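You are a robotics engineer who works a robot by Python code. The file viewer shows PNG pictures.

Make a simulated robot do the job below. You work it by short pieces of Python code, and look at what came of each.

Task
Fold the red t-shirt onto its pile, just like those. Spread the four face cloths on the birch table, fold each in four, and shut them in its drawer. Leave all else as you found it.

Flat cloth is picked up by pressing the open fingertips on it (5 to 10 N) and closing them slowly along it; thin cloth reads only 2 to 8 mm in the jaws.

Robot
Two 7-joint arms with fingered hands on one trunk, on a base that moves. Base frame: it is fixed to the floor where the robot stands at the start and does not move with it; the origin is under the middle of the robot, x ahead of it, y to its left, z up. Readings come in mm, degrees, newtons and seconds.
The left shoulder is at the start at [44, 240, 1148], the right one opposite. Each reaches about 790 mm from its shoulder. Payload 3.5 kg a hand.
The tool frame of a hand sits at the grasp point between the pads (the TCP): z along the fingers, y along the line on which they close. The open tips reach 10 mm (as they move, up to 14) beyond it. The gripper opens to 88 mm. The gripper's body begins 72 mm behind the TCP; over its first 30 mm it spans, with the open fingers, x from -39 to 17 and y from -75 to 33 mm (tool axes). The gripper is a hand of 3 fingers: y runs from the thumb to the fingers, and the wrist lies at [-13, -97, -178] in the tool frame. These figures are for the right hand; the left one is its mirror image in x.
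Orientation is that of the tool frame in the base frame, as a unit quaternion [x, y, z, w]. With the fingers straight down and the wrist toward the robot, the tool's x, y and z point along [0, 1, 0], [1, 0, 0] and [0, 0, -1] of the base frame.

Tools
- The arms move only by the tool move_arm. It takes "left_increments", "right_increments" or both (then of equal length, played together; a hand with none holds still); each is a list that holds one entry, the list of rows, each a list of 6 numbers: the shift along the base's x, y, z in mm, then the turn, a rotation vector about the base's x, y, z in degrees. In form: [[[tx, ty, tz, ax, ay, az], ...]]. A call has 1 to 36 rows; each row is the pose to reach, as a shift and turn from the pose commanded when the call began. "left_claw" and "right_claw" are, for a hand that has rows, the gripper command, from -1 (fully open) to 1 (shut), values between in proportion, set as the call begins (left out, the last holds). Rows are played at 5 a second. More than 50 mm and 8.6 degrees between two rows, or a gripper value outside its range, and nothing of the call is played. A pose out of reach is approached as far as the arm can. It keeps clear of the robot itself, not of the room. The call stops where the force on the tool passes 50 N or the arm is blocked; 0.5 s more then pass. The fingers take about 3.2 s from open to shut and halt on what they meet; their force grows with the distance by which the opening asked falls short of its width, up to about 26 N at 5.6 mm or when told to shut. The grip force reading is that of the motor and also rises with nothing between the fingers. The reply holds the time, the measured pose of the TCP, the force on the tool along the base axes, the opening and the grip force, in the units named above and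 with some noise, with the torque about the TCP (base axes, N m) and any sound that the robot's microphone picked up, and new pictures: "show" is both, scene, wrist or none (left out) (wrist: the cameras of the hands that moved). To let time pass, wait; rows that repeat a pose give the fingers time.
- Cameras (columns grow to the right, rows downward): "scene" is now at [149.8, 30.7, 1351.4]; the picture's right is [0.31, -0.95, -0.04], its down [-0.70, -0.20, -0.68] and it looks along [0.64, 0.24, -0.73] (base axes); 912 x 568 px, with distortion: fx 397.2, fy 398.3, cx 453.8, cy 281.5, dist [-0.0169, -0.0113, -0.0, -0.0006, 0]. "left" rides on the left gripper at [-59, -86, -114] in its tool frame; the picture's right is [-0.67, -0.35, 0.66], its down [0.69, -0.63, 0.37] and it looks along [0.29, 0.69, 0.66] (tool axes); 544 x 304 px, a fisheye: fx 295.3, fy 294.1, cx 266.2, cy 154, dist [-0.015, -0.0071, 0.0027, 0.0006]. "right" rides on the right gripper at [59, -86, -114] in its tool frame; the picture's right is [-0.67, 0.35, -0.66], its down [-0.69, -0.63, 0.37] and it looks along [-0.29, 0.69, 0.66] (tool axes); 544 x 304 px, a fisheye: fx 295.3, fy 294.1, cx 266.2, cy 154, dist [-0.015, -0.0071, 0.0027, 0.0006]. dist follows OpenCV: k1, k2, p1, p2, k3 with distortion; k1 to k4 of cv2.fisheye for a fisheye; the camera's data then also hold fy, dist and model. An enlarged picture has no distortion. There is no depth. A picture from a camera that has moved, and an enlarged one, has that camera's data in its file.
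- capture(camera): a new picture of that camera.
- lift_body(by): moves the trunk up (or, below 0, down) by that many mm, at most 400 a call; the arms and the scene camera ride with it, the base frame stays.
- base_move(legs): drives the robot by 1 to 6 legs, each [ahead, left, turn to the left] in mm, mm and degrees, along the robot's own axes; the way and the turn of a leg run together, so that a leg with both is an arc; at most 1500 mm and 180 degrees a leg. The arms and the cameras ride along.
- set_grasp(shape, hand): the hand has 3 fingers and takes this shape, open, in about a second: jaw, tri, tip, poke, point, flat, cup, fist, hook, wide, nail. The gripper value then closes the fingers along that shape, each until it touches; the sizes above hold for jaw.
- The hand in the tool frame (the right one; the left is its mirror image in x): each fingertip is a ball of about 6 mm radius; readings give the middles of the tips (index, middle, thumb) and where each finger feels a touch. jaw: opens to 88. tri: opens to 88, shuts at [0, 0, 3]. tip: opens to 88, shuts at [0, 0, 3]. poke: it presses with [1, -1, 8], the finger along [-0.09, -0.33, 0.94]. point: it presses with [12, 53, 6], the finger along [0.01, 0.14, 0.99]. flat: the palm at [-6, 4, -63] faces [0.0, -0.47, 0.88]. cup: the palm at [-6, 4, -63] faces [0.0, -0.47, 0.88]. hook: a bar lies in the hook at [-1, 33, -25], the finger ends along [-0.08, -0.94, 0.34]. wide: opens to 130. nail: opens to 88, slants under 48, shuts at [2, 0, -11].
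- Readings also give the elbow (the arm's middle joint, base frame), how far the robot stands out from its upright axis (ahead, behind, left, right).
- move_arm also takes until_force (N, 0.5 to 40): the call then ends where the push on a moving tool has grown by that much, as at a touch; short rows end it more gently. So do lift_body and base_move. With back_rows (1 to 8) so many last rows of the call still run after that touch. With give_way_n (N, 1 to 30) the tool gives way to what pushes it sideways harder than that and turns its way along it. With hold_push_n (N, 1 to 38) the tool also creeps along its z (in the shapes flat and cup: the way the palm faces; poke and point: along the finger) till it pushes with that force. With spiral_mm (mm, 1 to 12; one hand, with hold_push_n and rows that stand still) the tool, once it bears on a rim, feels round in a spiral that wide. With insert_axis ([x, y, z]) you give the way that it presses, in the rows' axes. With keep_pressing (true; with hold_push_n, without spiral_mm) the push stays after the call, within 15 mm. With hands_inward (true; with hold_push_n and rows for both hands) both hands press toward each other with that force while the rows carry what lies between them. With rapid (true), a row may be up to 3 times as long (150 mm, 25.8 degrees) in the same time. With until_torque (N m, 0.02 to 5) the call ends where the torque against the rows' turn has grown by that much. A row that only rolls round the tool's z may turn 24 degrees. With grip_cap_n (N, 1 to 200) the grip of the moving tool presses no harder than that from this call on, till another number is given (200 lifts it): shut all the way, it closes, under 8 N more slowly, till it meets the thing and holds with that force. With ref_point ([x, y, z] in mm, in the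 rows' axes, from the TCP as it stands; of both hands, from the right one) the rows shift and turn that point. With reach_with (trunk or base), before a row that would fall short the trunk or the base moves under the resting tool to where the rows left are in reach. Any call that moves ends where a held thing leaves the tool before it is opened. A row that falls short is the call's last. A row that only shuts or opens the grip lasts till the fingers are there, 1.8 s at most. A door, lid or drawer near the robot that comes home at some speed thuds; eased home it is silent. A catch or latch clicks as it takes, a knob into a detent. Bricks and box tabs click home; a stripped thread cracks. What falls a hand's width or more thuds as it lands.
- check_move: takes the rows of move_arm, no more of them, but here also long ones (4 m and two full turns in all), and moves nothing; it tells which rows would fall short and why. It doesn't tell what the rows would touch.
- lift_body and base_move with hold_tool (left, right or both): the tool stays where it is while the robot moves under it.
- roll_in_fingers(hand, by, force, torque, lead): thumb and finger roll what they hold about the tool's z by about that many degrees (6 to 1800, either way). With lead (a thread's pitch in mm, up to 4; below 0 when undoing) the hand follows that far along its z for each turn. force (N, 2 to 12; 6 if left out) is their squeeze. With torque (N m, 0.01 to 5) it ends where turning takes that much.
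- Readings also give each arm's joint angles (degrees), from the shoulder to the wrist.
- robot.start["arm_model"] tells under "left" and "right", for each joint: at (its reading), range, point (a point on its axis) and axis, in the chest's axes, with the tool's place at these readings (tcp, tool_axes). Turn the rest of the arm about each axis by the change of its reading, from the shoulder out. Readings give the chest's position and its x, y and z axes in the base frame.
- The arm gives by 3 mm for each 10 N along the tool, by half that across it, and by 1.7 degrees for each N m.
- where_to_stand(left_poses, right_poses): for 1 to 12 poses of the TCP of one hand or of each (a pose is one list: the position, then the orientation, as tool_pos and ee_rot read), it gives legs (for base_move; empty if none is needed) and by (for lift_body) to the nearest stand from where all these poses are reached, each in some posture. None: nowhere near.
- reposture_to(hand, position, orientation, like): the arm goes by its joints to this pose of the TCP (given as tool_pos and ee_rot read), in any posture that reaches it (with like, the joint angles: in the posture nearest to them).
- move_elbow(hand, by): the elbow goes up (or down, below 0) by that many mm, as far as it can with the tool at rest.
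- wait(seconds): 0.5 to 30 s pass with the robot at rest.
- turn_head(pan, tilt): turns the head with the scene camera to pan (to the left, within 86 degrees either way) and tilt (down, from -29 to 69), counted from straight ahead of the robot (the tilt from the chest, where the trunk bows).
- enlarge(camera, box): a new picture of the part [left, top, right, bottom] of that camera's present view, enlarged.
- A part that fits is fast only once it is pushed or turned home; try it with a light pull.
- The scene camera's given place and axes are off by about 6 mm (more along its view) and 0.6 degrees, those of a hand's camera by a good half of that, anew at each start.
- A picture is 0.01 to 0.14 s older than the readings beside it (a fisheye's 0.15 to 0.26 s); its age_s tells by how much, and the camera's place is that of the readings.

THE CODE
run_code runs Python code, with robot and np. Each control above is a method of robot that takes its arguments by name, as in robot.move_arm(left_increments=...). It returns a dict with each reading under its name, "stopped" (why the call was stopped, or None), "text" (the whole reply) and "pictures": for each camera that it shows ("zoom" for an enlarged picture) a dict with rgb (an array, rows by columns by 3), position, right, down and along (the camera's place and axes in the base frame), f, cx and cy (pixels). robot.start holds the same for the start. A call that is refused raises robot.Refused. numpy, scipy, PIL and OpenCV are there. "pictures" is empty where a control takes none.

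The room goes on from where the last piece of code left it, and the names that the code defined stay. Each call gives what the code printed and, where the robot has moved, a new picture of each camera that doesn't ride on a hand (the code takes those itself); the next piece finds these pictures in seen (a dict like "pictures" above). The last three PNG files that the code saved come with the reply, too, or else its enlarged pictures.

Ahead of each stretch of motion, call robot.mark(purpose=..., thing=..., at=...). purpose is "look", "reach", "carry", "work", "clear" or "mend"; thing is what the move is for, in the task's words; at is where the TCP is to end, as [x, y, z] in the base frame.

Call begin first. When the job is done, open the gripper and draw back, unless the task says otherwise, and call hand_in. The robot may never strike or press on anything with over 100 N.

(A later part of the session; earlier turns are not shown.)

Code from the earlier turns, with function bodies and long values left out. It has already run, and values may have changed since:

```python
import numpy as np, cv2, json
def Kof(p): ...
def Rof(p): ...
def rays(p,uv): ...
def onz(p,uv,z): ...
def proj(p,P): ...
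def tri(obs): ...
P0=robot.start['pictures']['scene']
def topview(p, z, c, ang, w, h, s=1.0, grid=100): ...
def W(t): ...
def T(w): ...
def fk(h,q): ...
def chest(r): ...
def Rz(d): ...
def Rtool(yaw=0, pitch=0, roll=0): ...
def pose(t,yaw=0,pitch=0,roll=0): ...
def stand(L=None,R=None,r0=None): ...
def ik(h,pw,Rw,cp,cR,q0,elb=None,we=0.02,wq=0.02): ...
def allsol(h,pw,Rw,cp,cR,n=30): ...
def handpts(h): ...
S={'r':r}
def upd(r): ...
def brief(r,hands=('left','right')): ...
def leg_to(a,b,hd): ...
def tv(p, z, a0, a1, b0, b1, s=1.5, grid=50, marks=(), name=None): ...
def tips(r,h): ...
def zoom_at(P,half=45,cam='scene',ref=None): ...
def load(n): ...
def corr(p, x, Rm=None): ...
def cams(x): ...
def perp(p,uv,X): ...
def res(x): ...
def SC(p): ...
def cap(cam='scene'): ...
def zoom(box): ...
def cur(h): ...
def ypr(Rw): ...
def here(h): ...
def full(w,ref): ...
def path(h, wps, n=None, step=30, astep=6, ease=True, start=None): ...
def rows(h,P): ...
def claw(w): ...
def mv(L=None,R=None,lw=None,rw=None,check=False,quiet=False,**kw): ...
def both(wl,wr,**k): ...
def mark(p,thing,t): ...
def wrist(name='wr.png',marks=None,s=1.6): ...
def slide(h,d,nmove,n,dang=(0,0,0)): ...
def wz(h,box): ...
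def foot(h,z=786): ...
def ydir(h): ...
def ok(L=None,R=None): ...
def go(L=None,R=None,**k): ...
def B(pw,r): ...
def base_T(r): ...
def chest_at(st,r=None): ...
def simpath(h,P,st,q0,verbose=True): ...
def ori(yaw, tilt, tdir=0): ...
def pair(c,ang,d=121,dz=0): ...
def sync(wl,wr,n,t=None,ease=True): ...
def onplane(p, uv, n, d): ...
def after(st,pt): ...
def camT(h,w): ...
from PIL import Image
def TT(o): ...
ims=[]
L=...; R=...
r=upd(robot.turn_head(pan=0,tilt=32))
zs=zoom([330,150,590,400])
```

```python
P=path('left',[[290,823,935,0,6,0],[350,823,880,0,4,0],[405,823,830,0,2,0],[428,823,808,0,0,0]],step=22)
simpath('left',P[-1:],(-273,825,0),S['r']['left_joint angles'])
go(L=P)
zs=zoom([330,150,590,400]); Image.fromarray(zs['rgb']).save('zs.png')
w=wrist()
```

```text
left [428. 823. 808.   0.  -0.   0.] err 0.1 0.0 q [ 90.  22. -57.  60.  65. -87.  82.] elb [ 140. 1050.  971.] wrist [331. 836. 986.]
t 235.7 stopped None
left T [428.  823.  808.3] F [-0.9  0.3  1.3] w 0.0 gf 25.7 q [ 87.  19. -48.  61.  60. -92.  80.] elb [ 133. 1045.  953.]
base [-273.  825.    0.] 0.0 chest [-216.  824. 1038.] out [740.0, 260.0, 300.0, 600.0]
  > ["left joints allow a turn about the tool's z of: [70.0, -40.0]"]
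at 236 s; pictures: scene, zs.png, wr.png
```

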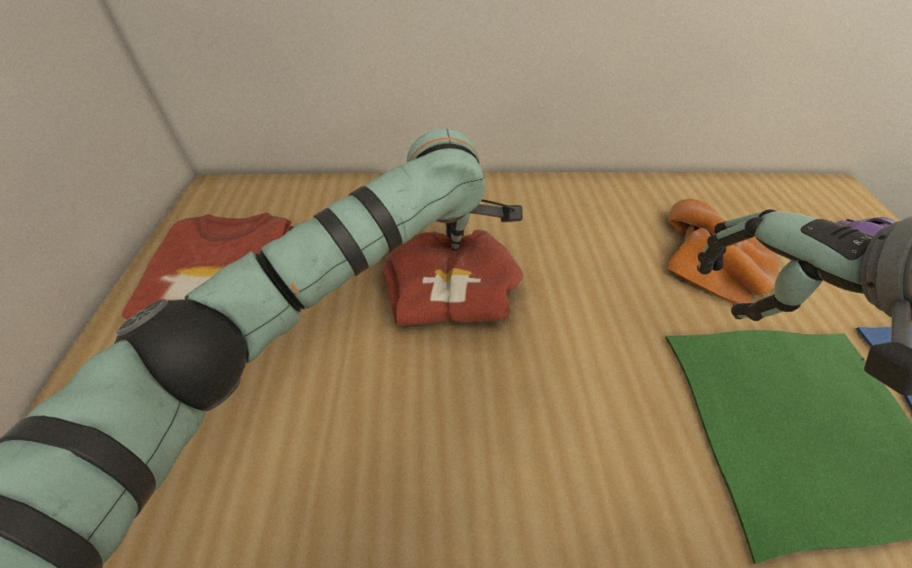

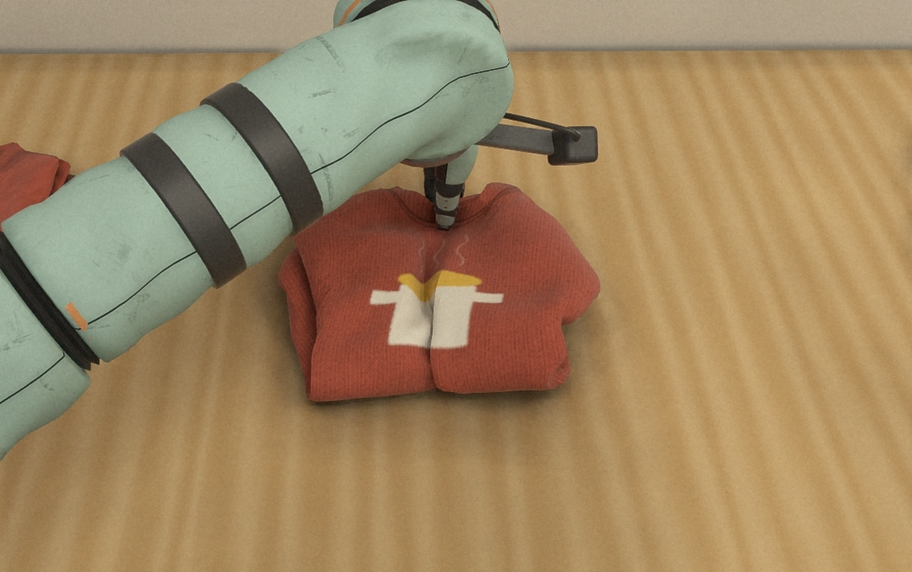

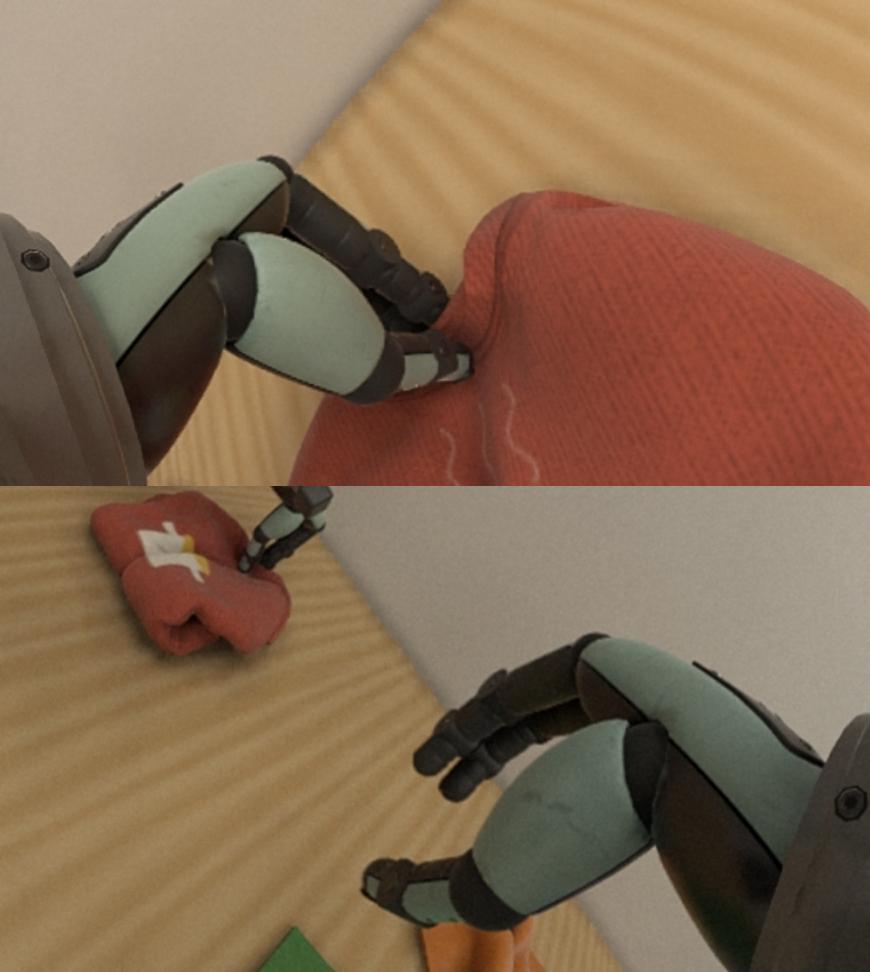

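```python
mark('clear','red t-shirt',[400,960,900])
mv(L=slide('left',[0,0,6],2,4),lw=30)
go(L=path('left',[[425,830,860,0,5,0],[380,960,905,-15,12,0]],n=7),lw=36)
zs=zoom([370,210,540,340]); Image.fromarray(zs['rgb']).save('zs.png')
tv(zs,810,240,520,680,980,s=2.5,name='tv.png')
w=wrist()
```

```text
t 237.1 stopped None
left T [428.1 822.7 814. ] F [0.8 0.  0.4] w 31.1 gf 0.1 q [ 87.  19. -48.  61.  60. -93.  80.] elb [ 133. 1045.  955.]
base [-273.  825.    0.] 0.0 chest [-216.  824. 1038.] out [760.0, 260.0, 300.0, 600.0]
  > ["left joints allow a turn about the tool's z of: [70.0, -40.0]"]
t 239.4 stopped None
left T [379.5 960.9 905.2] F [ 0.2 -0.1 -0.1] w 35.8 gf 0.0 q [ 74.  50. -36. 102.  70. -90.  67.] elb [  88. 1218.  957.]
base [-273.  825.    0.] 0.0 chest [-217.  825. 1038.] out [700.0, 260.0, 470.0, 600.0]
  > ["left joints allow a turn about the tool's z of: [130.0, -70.0]"]
at 239 s; pictures: scene, zs.png, tv.png, wr.png
```

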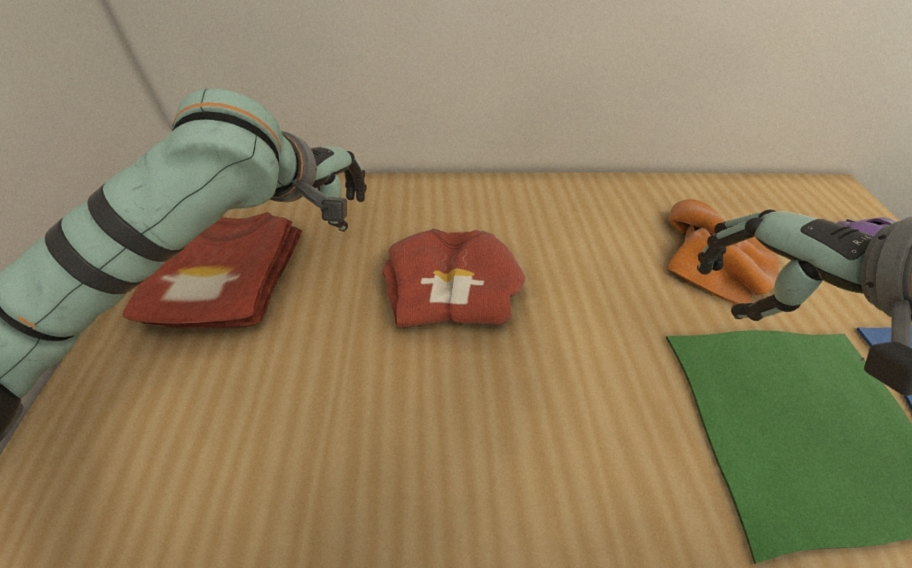

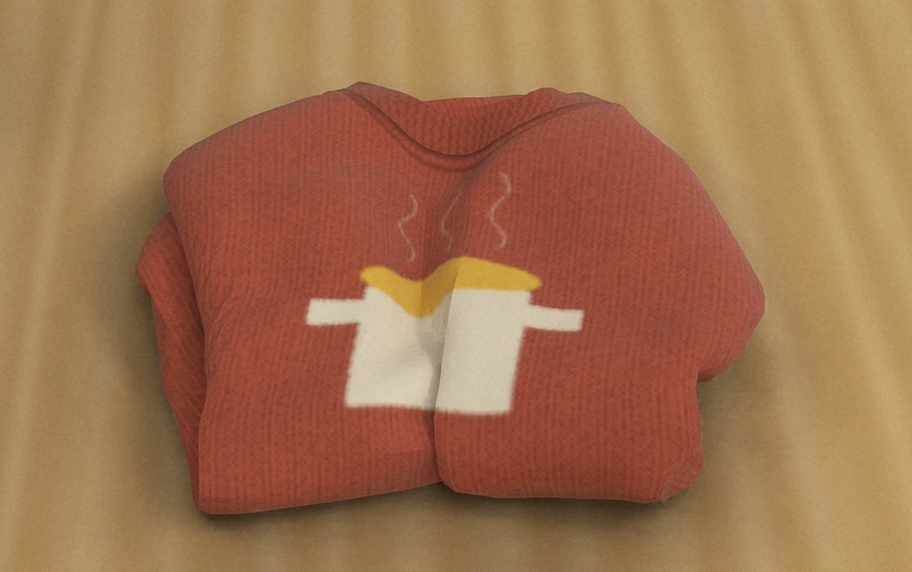

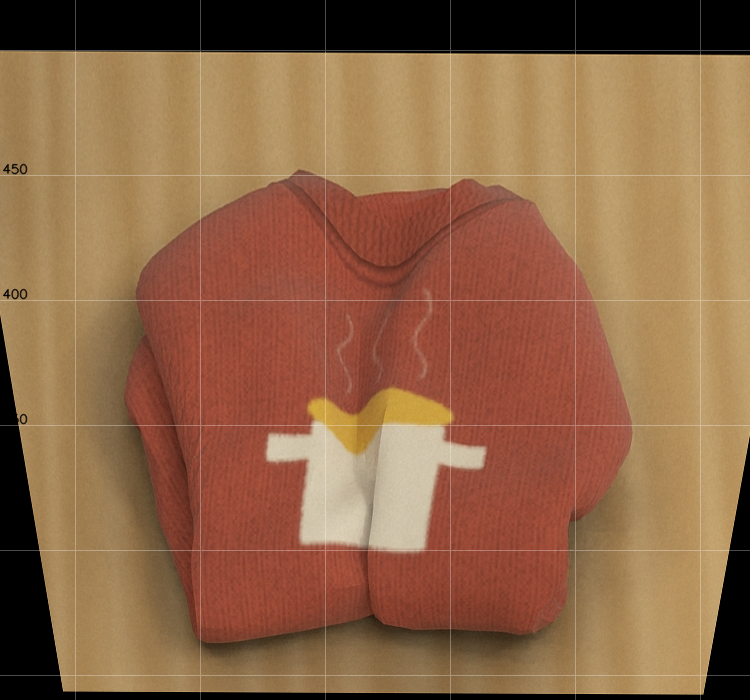

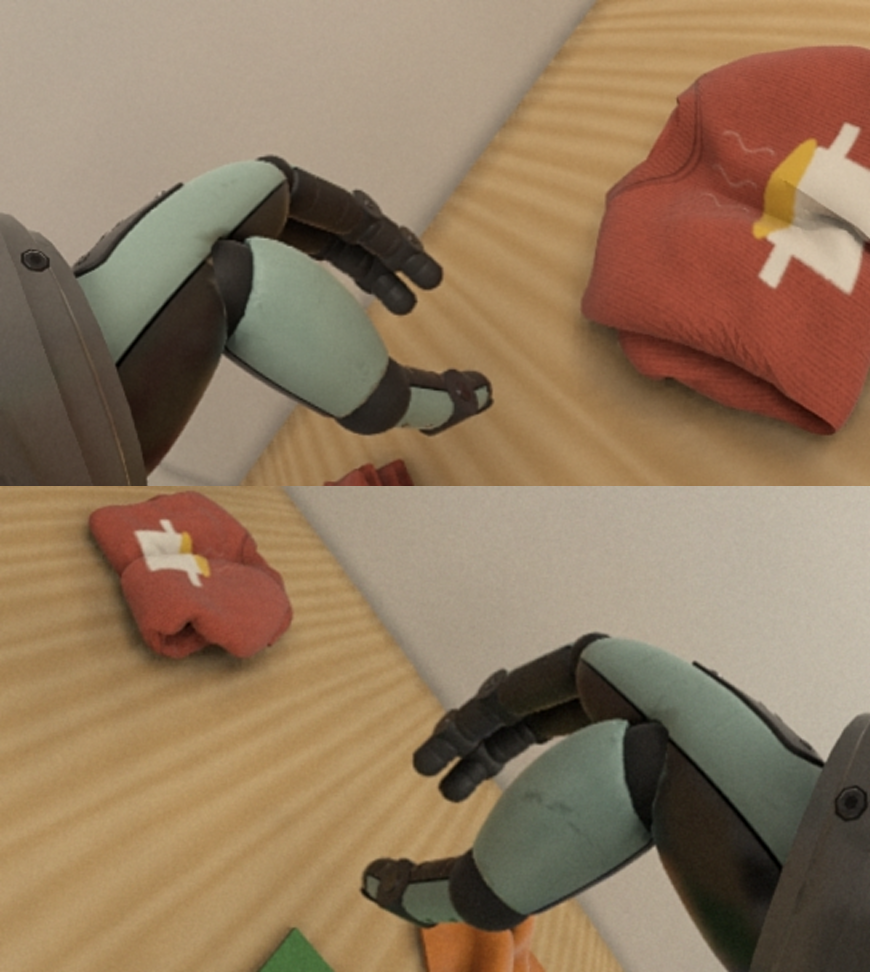

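```python
zl=wz('left',[340,10,544,290]); Image.fromarray(zl['rgb']).save('zl.png')
zr=wz('right',[45,0,200,120]); Image.fromarray(zr['rgb']).save('zr.png')
print(zl['rgb'].shape,zr['rgb'].shape)
```

```text
(544, 544, 3) (544, 544, 3)
at 239 s; pictures: zl.png, zr.png
```

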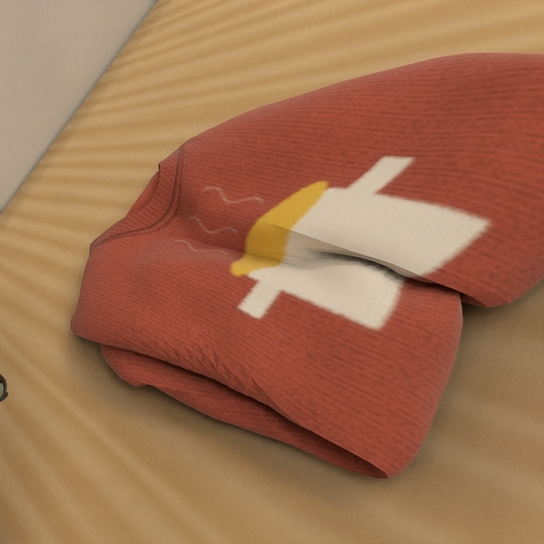

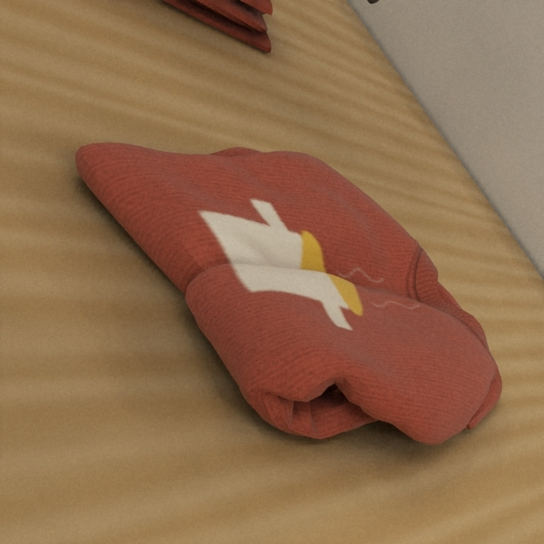

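```python
def t3(name,o):
    X,e=tri(o); print(name,T(X).round(),np.round(e,1)); return T(X)
t3('L collar tip',[(zs,(358,82)),(zl,(90,245)),(zr,(420,247))])
t3('R collar tip',[(zs,(548,88)),(zl,(160,163))])
t3('R collar tip',[(zs,(548,88)),(zr,(480,325))])
t3('L wing',[(zs,(166,172)),(zl,(72,328))])
t3('pot handle R',[(zs,(582,310)),(zl,(381,156)),(zr,(351,329))])
t3('pot handle L',[(zs,(310,298)),(zl,(238,310)),(zr,(270,203))])
t3('steam R top',[(zs,(500,174)),(zl,(204,189)),(zr,(419,305))])
t3('fold L',[(zs,(199,510)),(zl,(391,477)),(zr,(77,158))])
t3('R bulge',[(zs,(762,310)),(zr,(432,441))])
t3('lower L corner',[(zs,(138,268)),(zl,(130,385))])
```

```text
L collar tip [441. 864. 819.] [4.4 3.3 3.3]
R collar tip [435. 793. 821.] [0.2 0.2]
R collar tip [428. 794. 828.] [0.1 0.1]
L wing [425. 927. 796.] [4. 4.]
pot handle R [331. 788. 822.] [1.1 1.5 1.1]
pot handle L [339. 873. 819.] [0.8 0.6 0.6]
steam R top [393. 811. 821.] [0.9 0.5 0.4]
fold L [278. 904. 793.] [1.1 1.6 0.8]
R bulge [346. 727. 807.] [2.3 2.3]
lower L corner [366. 932. 803.] [1. 1.]
at 239 s; pictures: none, as the robot has not moved
```

```python
mark('reach','red t-shirt shoulders',[422,912,792])
L,R=both([[405,930,875,-5,5,0],[420,914,835,0,0,0]],[[330,700,915,35,10,0],[424,798,858,38,0,0]],step=36)
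simpath('left',L[-1:],(-273,825,0),S['r']['left_joint angles']); simpath('right',R[-1:],(-273,825,0),S['r']['right_joint angles'])
print(camT('left',L[-1]).round(),camT('right',R[-1]).round())
go(L,R,lw=30,rw=30)
zl=wz('left',[170,70,400,304]); Image.fromarray(zl['rgb']).save('zl.png')
zr=wz('right',[150,70,380,304]); Image.fromarray(zr['rgb']).save('zr.png')
```

```text
left [420. 914. 835.   0.  -0.   0.] err 0.0 0.0 q [ 81.  33. -44.  76.  67. -97.  78.] elb [ 125. 1125.  948.] wrist [ 323.  927. 1013.]
right [424. 798. 858.  38.  -0.   0.] err 0.1 0.0 q [ 87.  28. -42.  63.  82. -82.  29.] elb [135. 555. 970.] wrist [ 355.  728. 1036.]
[334. 855. 949.] [320. 792. 972.]
t 242.2 stopped None
left T [420.4 913.7 834.3] F [ 0.2  0.3 -1.1] w 31.3 gf 0.0 q [ 81.  33. -44.  77.  67. -98.  79.] elb [ 124. 1128.  950.]
right T [422.6 797.6 858.3] F [ 0.5  0.4 -1.4] w 29.2 gf 0.0 q [ 89.  31. -47.  65.  86. -79.  31.] elb [135. 546. 984.]
base [-273.  825.    0.] 0.0 chest [-215.  825. 1038.] out [750.0, 260.0, 380.0, 360.0]
  > ["left joints allow a turn about the tool's z of: [90.0, -70.0]", "right joints allow a turn about the tool's z of: [50.0, -40.0]"]
at 242 s; pictures: scene, zl.png, zr.png
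```

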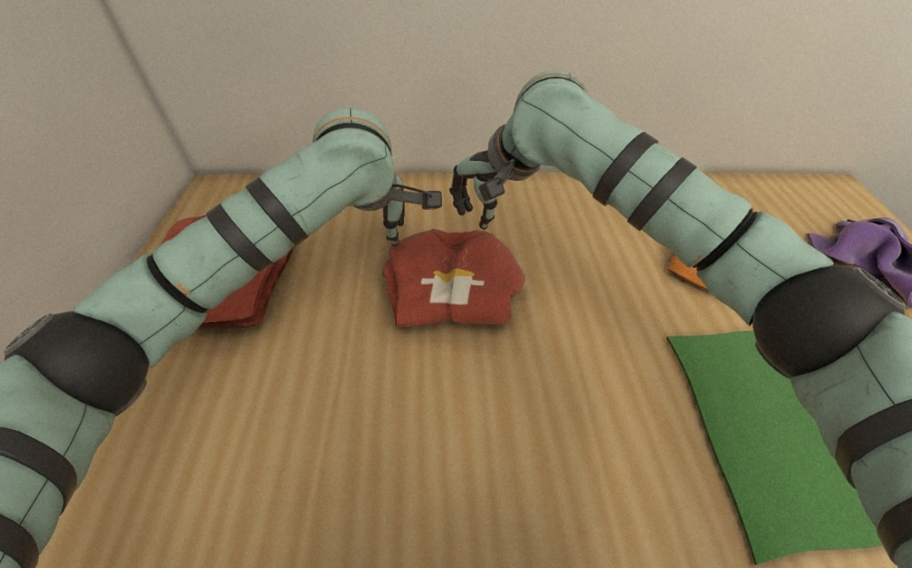

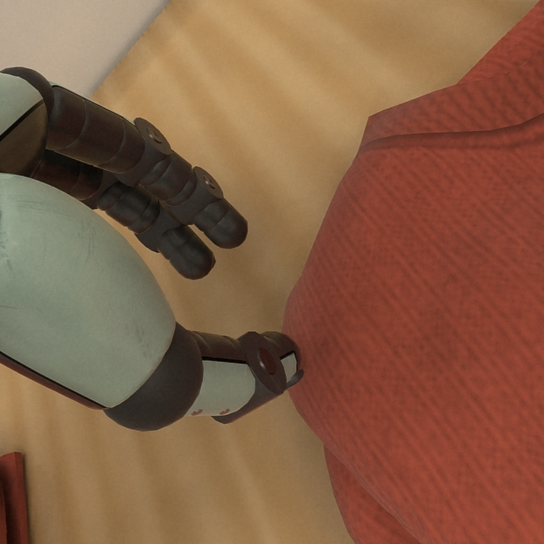

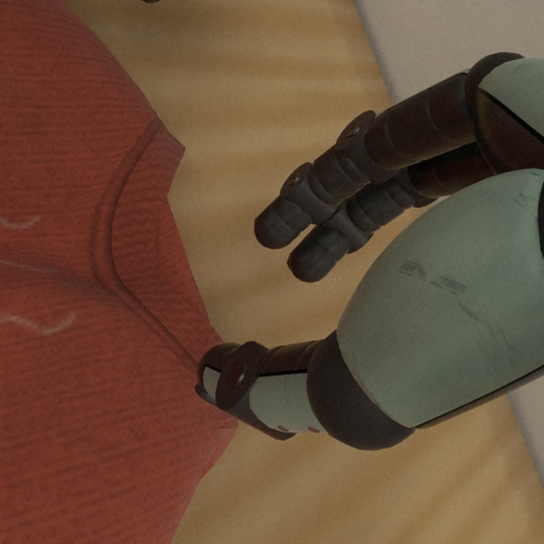

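```python
t3('L tip',[(zl,(369,117)),(zr,(185,147)),(zs,(358,82))])
t3('L seam end',[(zl,(362,150)),(zr,(160,122)),(zs,(340,92))])
t3('band kink',[(zl,(457,85)),(zr,(168,198)),(zs,(421,100))])
t3('V',[(zr,(113,270)),(zs,(462,156))])
t3('R kink',[(zr,(211,325)),(zs,(530,94))])
t3('steam R',[(zr,(72,314)),(zs,(500,174))])
for z in (800,810,820):
    print(z,[T(onz(zl,u,z)).round()[0,:2] for u in [(320,225),(287,305),(284,340),(300,410),(324,446)]],[T(onz(zs,u,z)).round()[0,:2] for u in [(270,110),(210,137),(170,165),(163,185)]])
    print('   R',[T(onz(zr,u,z)).round()[0,:2] for u in [(224,340),(238,425),(205,480),(172,540)]],[T(onz(zs,u,z)).round()[0,:2] for u in [(548,88),(580,92),(622,105),(680,155),(720,205)]])
```

```text
L tip [460. 861. 804.] [0.6 1.  0.9]
L seam end [446. 868. 811.] [0.3 1.  1.4]
band kink [437. 838. 815.] [0.2 1.2 1. ]
V [420. 822. 803.] [1.1 1.1]
R kink [446. 797. 808.] [1.7 1.7]
steam R [395. 810. 817.] [0.7 0.7]
800 [array([445., 895.]), array([431., 918.]), array([423., 925.]), array([402., 930.]), array([390., 929.])] [array([448., 893.]), array([434., 913.]), array([419., 926.]), array([409., 928.])]
   R [array([456., 789.]), array([451., 761.]), array([432., 751.]), array([416., 741.])] [array([459., 791.]), array([457., 780.]), array([450., 765.]), array([423., 746.]), array([398., 735.])]
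810 [array([438., 892.]), array([425., 914.]), array([417., 920.]), array([398., 925.]), array([387., 924.])] [array([437., 891.]), array([423., 911.]), array([409., 924.]), array([399., 925.])]
   R [array([448., 789.]), array([443., 763.]), array([426., 753.]), array([411., 744.])] [array([448., 792.]), array([446., 781.]), array([439., 766.]), array([413., 748.]), array([388., 737.])]
820 [array([430., 889.]), array([418., 909.]), array([411., 915.]), array([393., 920.]), array([383., 919.])] [array([425., 890.]), array([412., 909.]), array([398., 922.]), array([388., 923.])]
   R [array([440., 790.]), array([435., 765.]), array([419., 756.]), array([405., 747.])] [array([436., 793.]), array([434., 782.]), array([427., 768.]), array([402., 750.]), array([378., 739.])]
at 242 s; pictures: none, as the robot has not moved
```

```python
L,R=both([[425,908,812,-5,0,0],[425,908,792.5,-5,0,0]],[[444,789,828,36,0,0],[445,788,806,36,0,0]],n=6)
go(L,R)
w=wrist('wr0.png')
mark('mend','red t-shirt shoulders',[416,908,793])
go(slide('left',[-9,1,0],5,7),slide('right',[-6,-4,0],5,7),lw=0,rw=0)
w=wrist()
```

```text
t 244.5 stopped None
left T [425.6 907.9 796.6] F [-1.  -0.6  9.4] w 31.3 gf 0.1 q [ 79.  32. -45.  73.  63. -88.  71.] elb [ 119. 1123.  935.]
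right T [446.9 788.  806.2] F [ 0.7  0.3 -0.8] w 29.2 gf 0.1 q [ 87.  26. -47.  54.  81. -70.  22.] elb [133. 563. 964.]
base [-273.  825.    0.] 0.0 chest [-217.  826. 1038.] out [780.0, 260.0, 380.0, 340.0]
  > ["left joints allow a turn about the tool's z of: [70.0, -70.0]", "right joints allow a turn about the tool's z of: [70.0, -30.0]"]
t 246.4 stopped None
left T [417.  909.4 797.3] F [0.5 0.5 9. ] w 0.0 gf 26.4 q [ 78.  33. -45.  76.  63. -90.  73.] elb [ 117. 1130.  931.]
right T [441.  784.  805.4] F [1.4 0.7 0. ] w 0.0 gf 26.4 q [ 86.  28. -48.  58.  81. -71.  24.] elb [131. 554. 961.]
base [-273.  825.    0.] 0.0 chest [-216.  826. 1038.] out [760.0, 260.0, 380.0, 350.0]
  > ["left joints allow a turn about the tool's z of: [80.0, -80.0]", "right joints allow a turn about the tool's z of: [80.0, -30.0]"]
at 246 s; pictures: scene, wr0.png, wr.png
```

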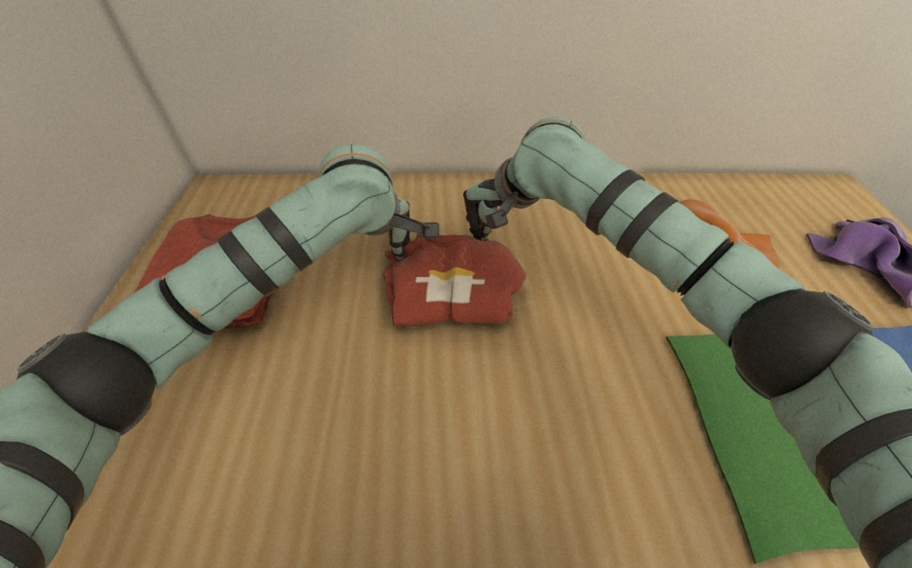

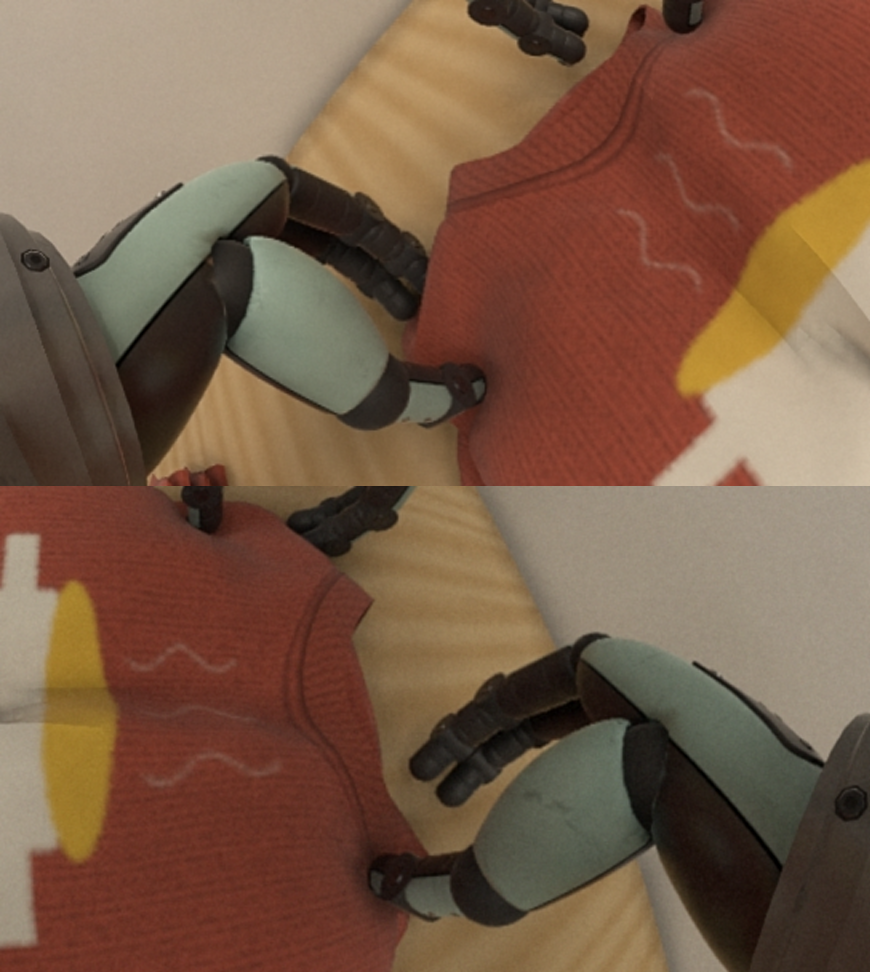

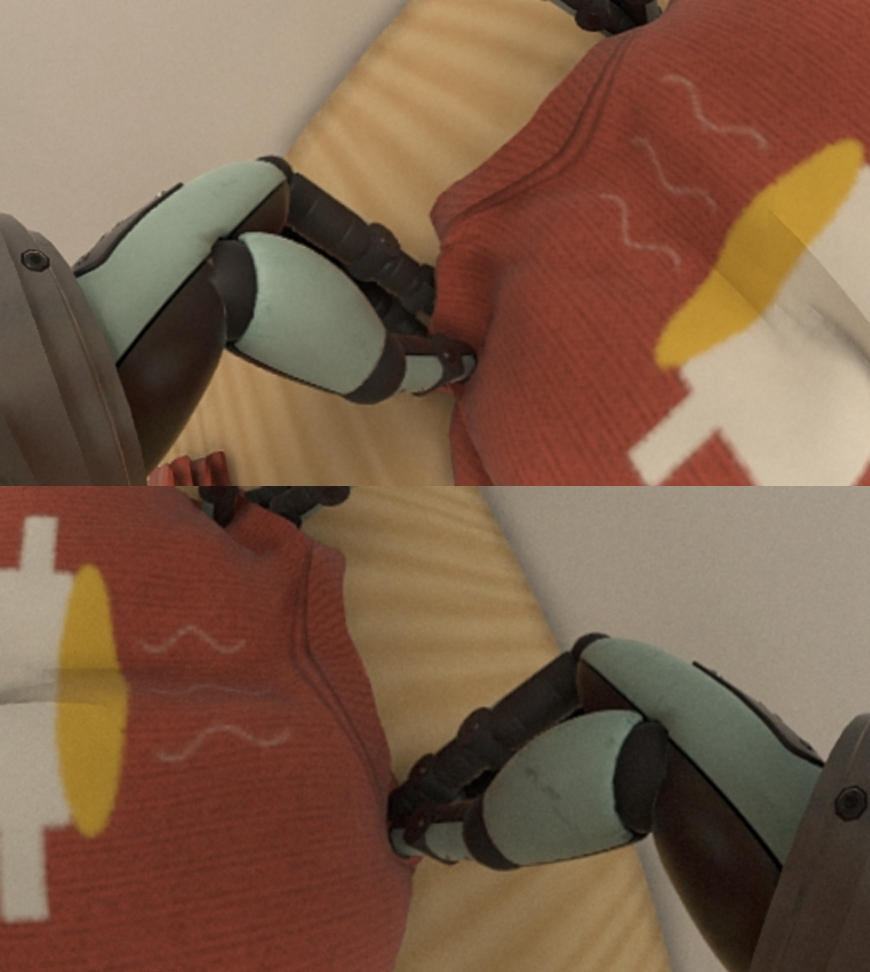

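```python
L,R=both([[405,912,840,-6,3,0],[370,916,905,-8,8,0]],[[425,778,845,34,3,0],[380,768,912,30,8,0]],n=7)
go(L,R)
zs=zoom([340,160,580,360]); Image.fromarray(zs['rgb']).save('zs.png')
w=wrist()
```

```text
t 251.4 stopped None
left T [369.5 916.  900.7] F [-0.7  0.5 -0.6] w 0.0 gf 25.6 q [  79.   43.  -41.  100.   72. -103.   83.] elb [ 111. 1177.  962.]
right T [379.8 767.8 912.3] F [ 1.6 -0.  -1.6] w 0.0 gf 3.0 q [ 84.  44. -44.  92.  80. -83.  54.] elb [115. 476. 987.]
base [-273.  825.    0.] 0.0 chest [-215.  826. 1038.] out [690.0, 260.0, 420.0, 420.0]
  > ["left joints allow a turn about the tool's z of: [130.0, -60.0]", "right joints allow a turn about the tool's z of: [90.0, -90.0]"]
at 252 s; pictures: scene, zs.png, wr.png
```

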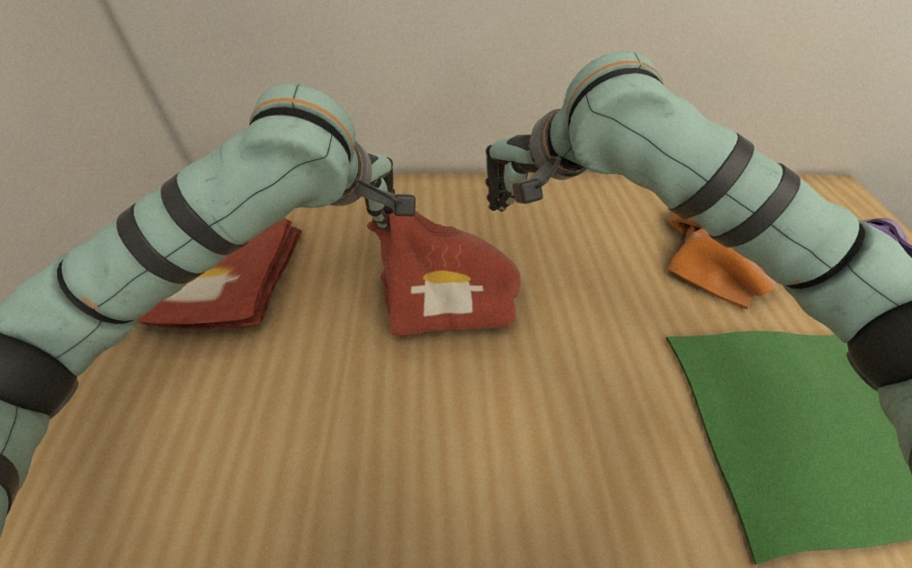

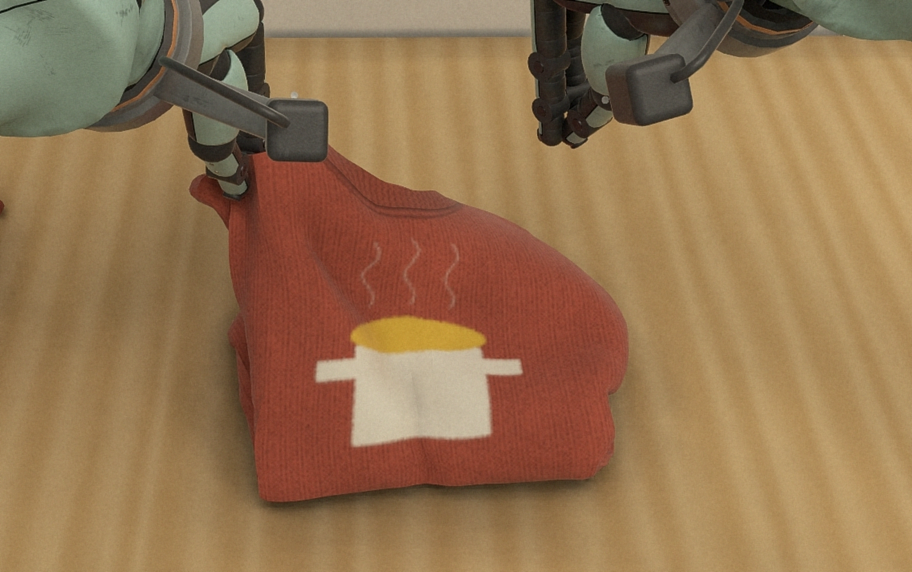

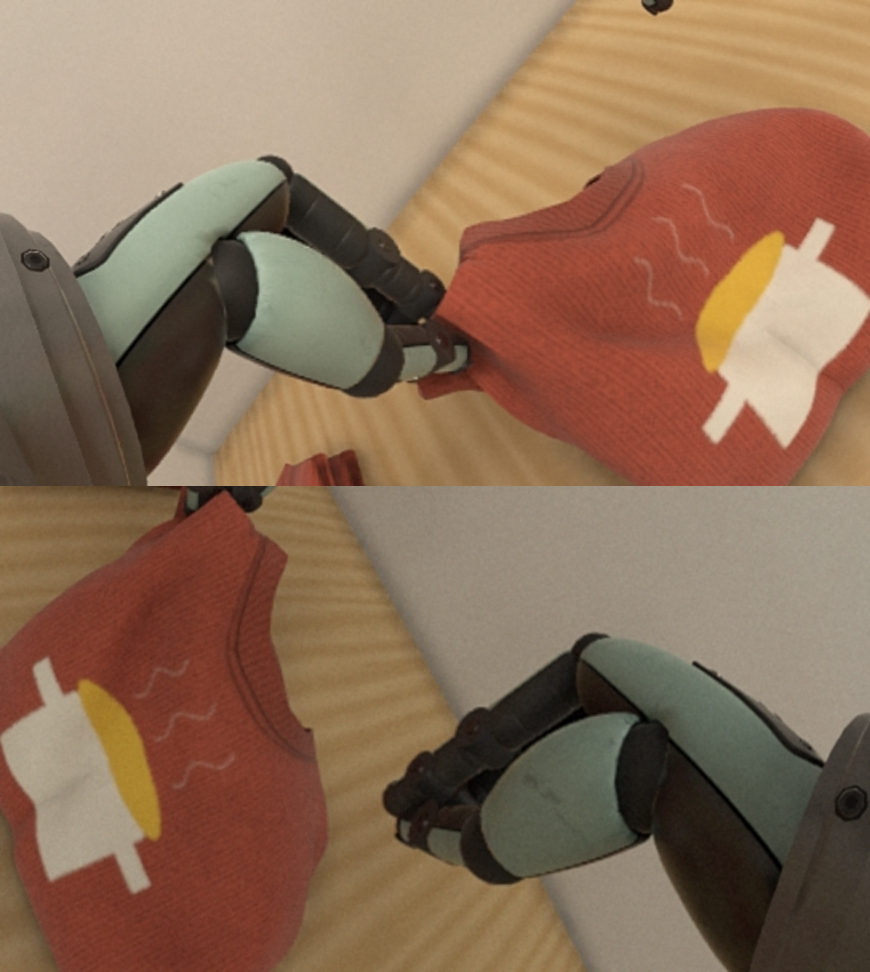

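```python
L,R=both([[330,912,950,-8,10,0],[285,905,985,-8,12,0]],[[385,730,915,45,10,0],[390,690,915,60,12,0]],n=6)
go(L,R,rw=44)
zs=zoom([320,130,600,380]); Image.fromarray(zs['rgb']).save('zs.png')
w=wrist()
```

```text
t 255.4 stopped None
left T [285.1 905.1 984.4] F [-0.2  0.6 -2.1] w 0.0 gf 26.5 q [  89.   50.  -42.  119.   90. -123.  108.] elb [ 113. 1193. 1021.]
right T [390.7 689.9 915.3] F [ 0.7  1.1 -1.3] w 44.1 gf 0.0 q [ 78.  49. -32.  78. 112. -80.  -3.] elb [ 95. 441. 973.]
base [-273.  825.    0.] 0.0 chest [-216.  825. 1038.] out [710.0, 260.0, 440.0, 460.0]
  > ["left joints allow a turn about the tool's z of: [130.0, -90.0]", "right joints allow a turn about the tool's z of: [130.0, -60.0]"]
at 256 s; pictures: scene, zs.png, wr.png
```

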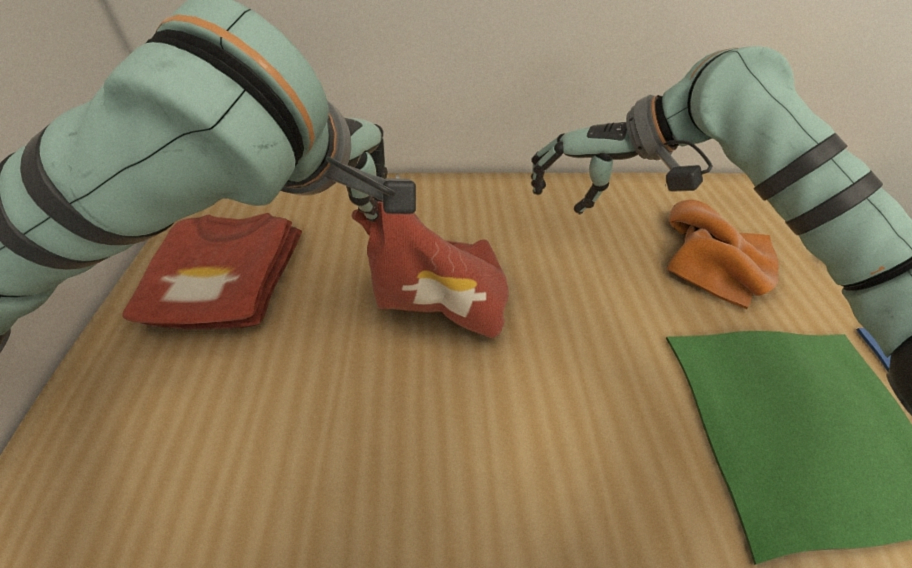

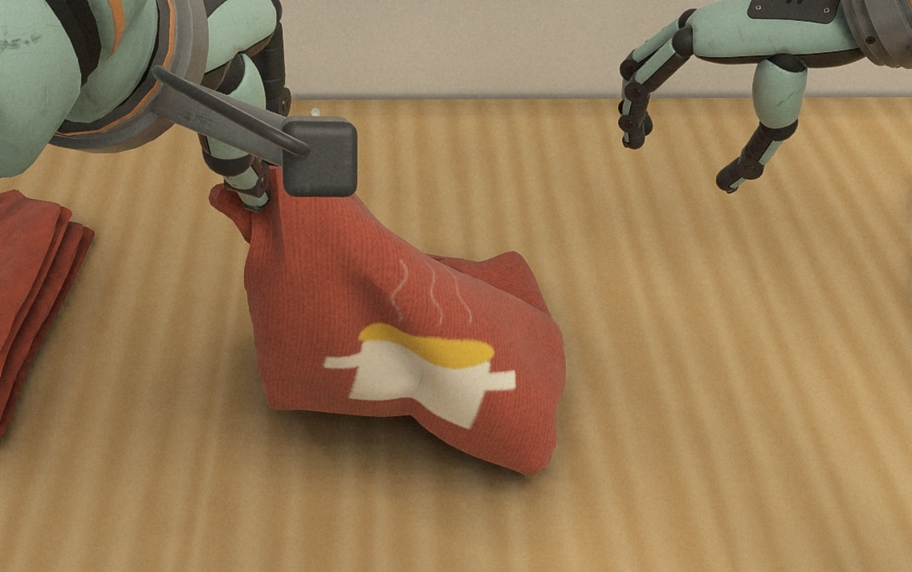

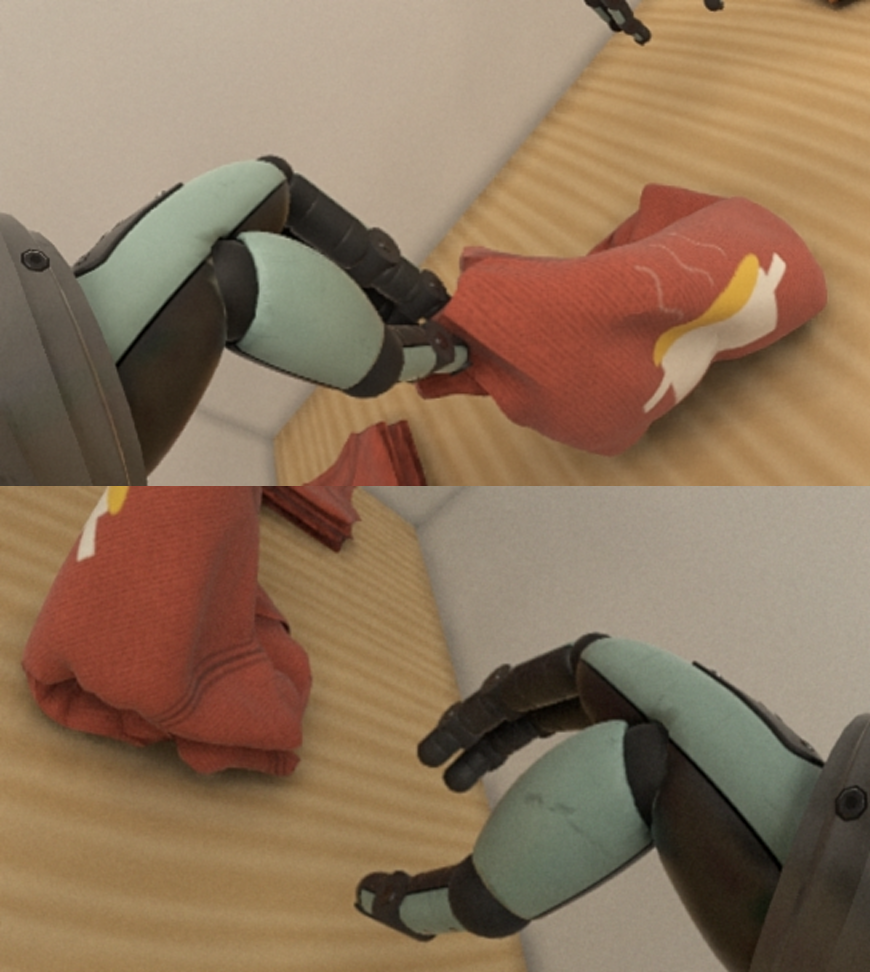

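```python
zr0=wz('right',[0,0,230,200]); Image.fromarray(zr0['rgb']).save('zr0.png')
zl0=wz('left',[270,80,530,300]); Image.fromarray(zl0['rgb']).save('zl0.png')
mark('reach','red t-shirt right shoulder',[375,800,860])
P=path('right',[[410,745,935,72,5,0]],n=4)
simpath('right',P[-1:],(-273,825,0),S['r']['right_joint angles'])
go(R=P)
zr1=wz('right',[0,0,300,280]); Image.fromarray(zr1['rgb']).save('zr1.png')
print(T(zr0['position']).round(),T(zr1['position']).round())
```

```text
right [410. 745. 935.  72.   5.   0.] err 0.1 0.0 q [ 92.  35. -36.  54. 118. -94. -12.] elb [ 138.  524. 1013.] wrist [ 387.  635. 1104.]
t 257.3 stopped None
right T [409.5 745.7 935. ] F [-1.1  0.3 -0.1] w 44.1 gf 0.1 q [ 92.  36. -37.  56. 119. -94. -11.] elb [ 134.  520. 1016.]
base [-273.  825.    0.] 0.0 chest [-215.  826. 1038.] out [720.0, 260.0, 440.0, 380.0]
  > ["right joints allow a turn about the tool's z of: [150.0, -20.0]"]
[ 287.  629. 1008.] [ 324.  676. 1039.]
at 257 s; pictures: scene, zr0.png, zl0.png, zr1.png
```

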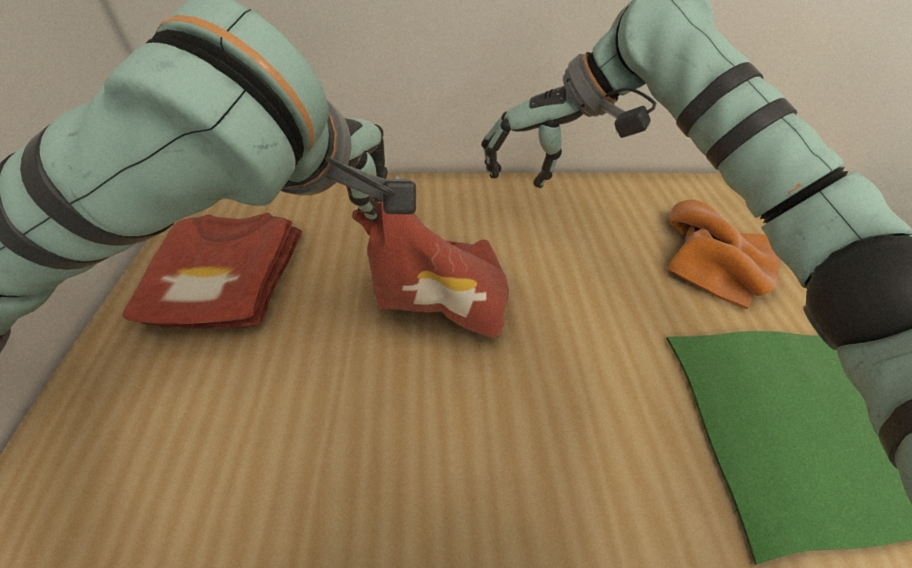

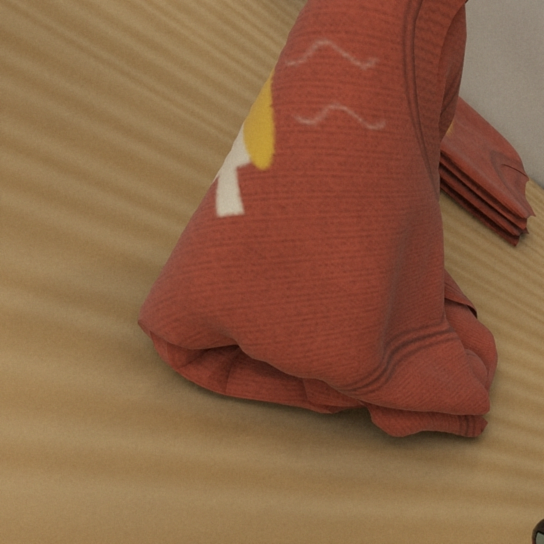

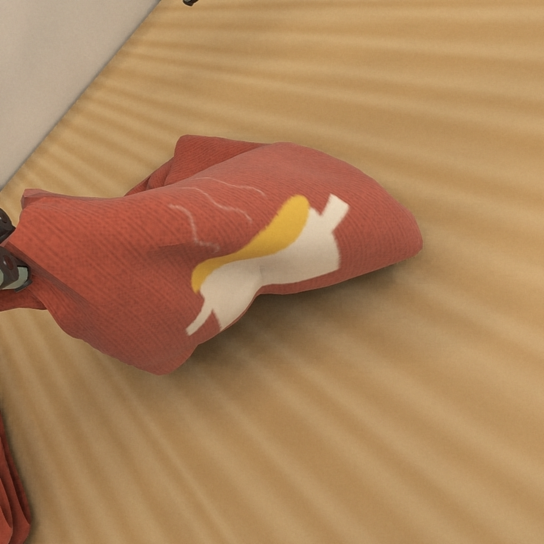

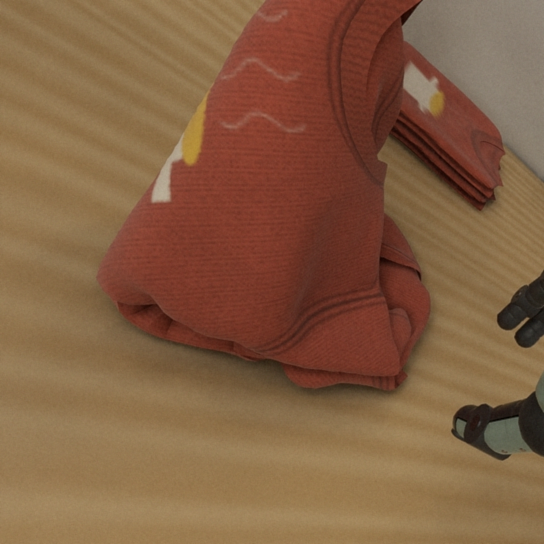

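```python
t3('armhole top',[(zr0,(444,321)),(zr1,(380,292))])
t3('collar seam end',[(zr0,(440,195)),(zr1,(384,184))])
t3('sleeve corner',[(zr0,(488,413)),(zr1,(398,375))])
t3('sleeve corner3',[(zr0,(488,413)),(zr1,(398,375)),(zs,(515,252)),(zl0,(180,137))])
t3('hem corner',[(zr0,(483,434)),(zr1,(396,388))])
t3('armhole low',[(zr0,(345,389)),(zr1,(255,351))])
t3('steam R',[(zr0,(384,126)),(zr1,(305,128)),(zl0,(264,192))])
t3('hem far',[(zr0,(478,318)),(zr1,(422,280))])
t3('fold corner',[(zr0,(139,322)),(zr1,(98,280)),(zs,(540,472)),(zl0,(422,245))])
```

```text
armhole top [375. 834. 829.] [3.2 3.2]
collar seam end [337. 877. 883.] [1.7 1.7]
sleeve corner [414. 779. 820.] [0.4 0.4]
sleeve corner3 [414. 779. 821.] [1.  0.7 0.4 1.4]
hem corner [426. 780. 794.] [0.3 0.3]
armhole low [326. 759. 825.] [0.7 0.7]
steam R [287. 821. 918.] [ 8.4 10.2 18.3]
hem far [417. 891. 801.] [1.3 1.3]
fold corner [252. 774. 806.] [1.2 0.8 0.9 2. ]
at 257 s; pictures: none, as the robot has not moved
```

```python
P=path('right',[[394,783,865,72,0,0],[390,786,815,72,0,0]],n=7)
go(R=P,rw=56)
zr=wz('right',[120,60,400,304]); Image.fromarray(zr['rgb']).save('zr.png')
zs=zoom([420,190,560,320]); Image.fromarray(zs['rgb']).save('zs.png')
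print(T(tips(S['r'],'right')).round())
```

```text
t 259.2 stopped None
right T [389.8 785.8 814.5] F [ 1.4 -0.3 -0.2] w 53.3 gf 0.1 q [ 83.  30. -42.  60. 106. -84. -12.] elb [126. 537. 955.]
base [-273.  825.    0.] 0.0 chest [-215.  826. 1038.] out [700.0, 260.0, 440.0, 360.0]
  > ["right joints allow a turn about the tool's z of: [110.0, -20.0]"]
[[395. 819. 811.]
 [408. 816. 812.]
 [380. 753. 812.]]
at 259 s; pictures: scene, zr.png, zs.png
```

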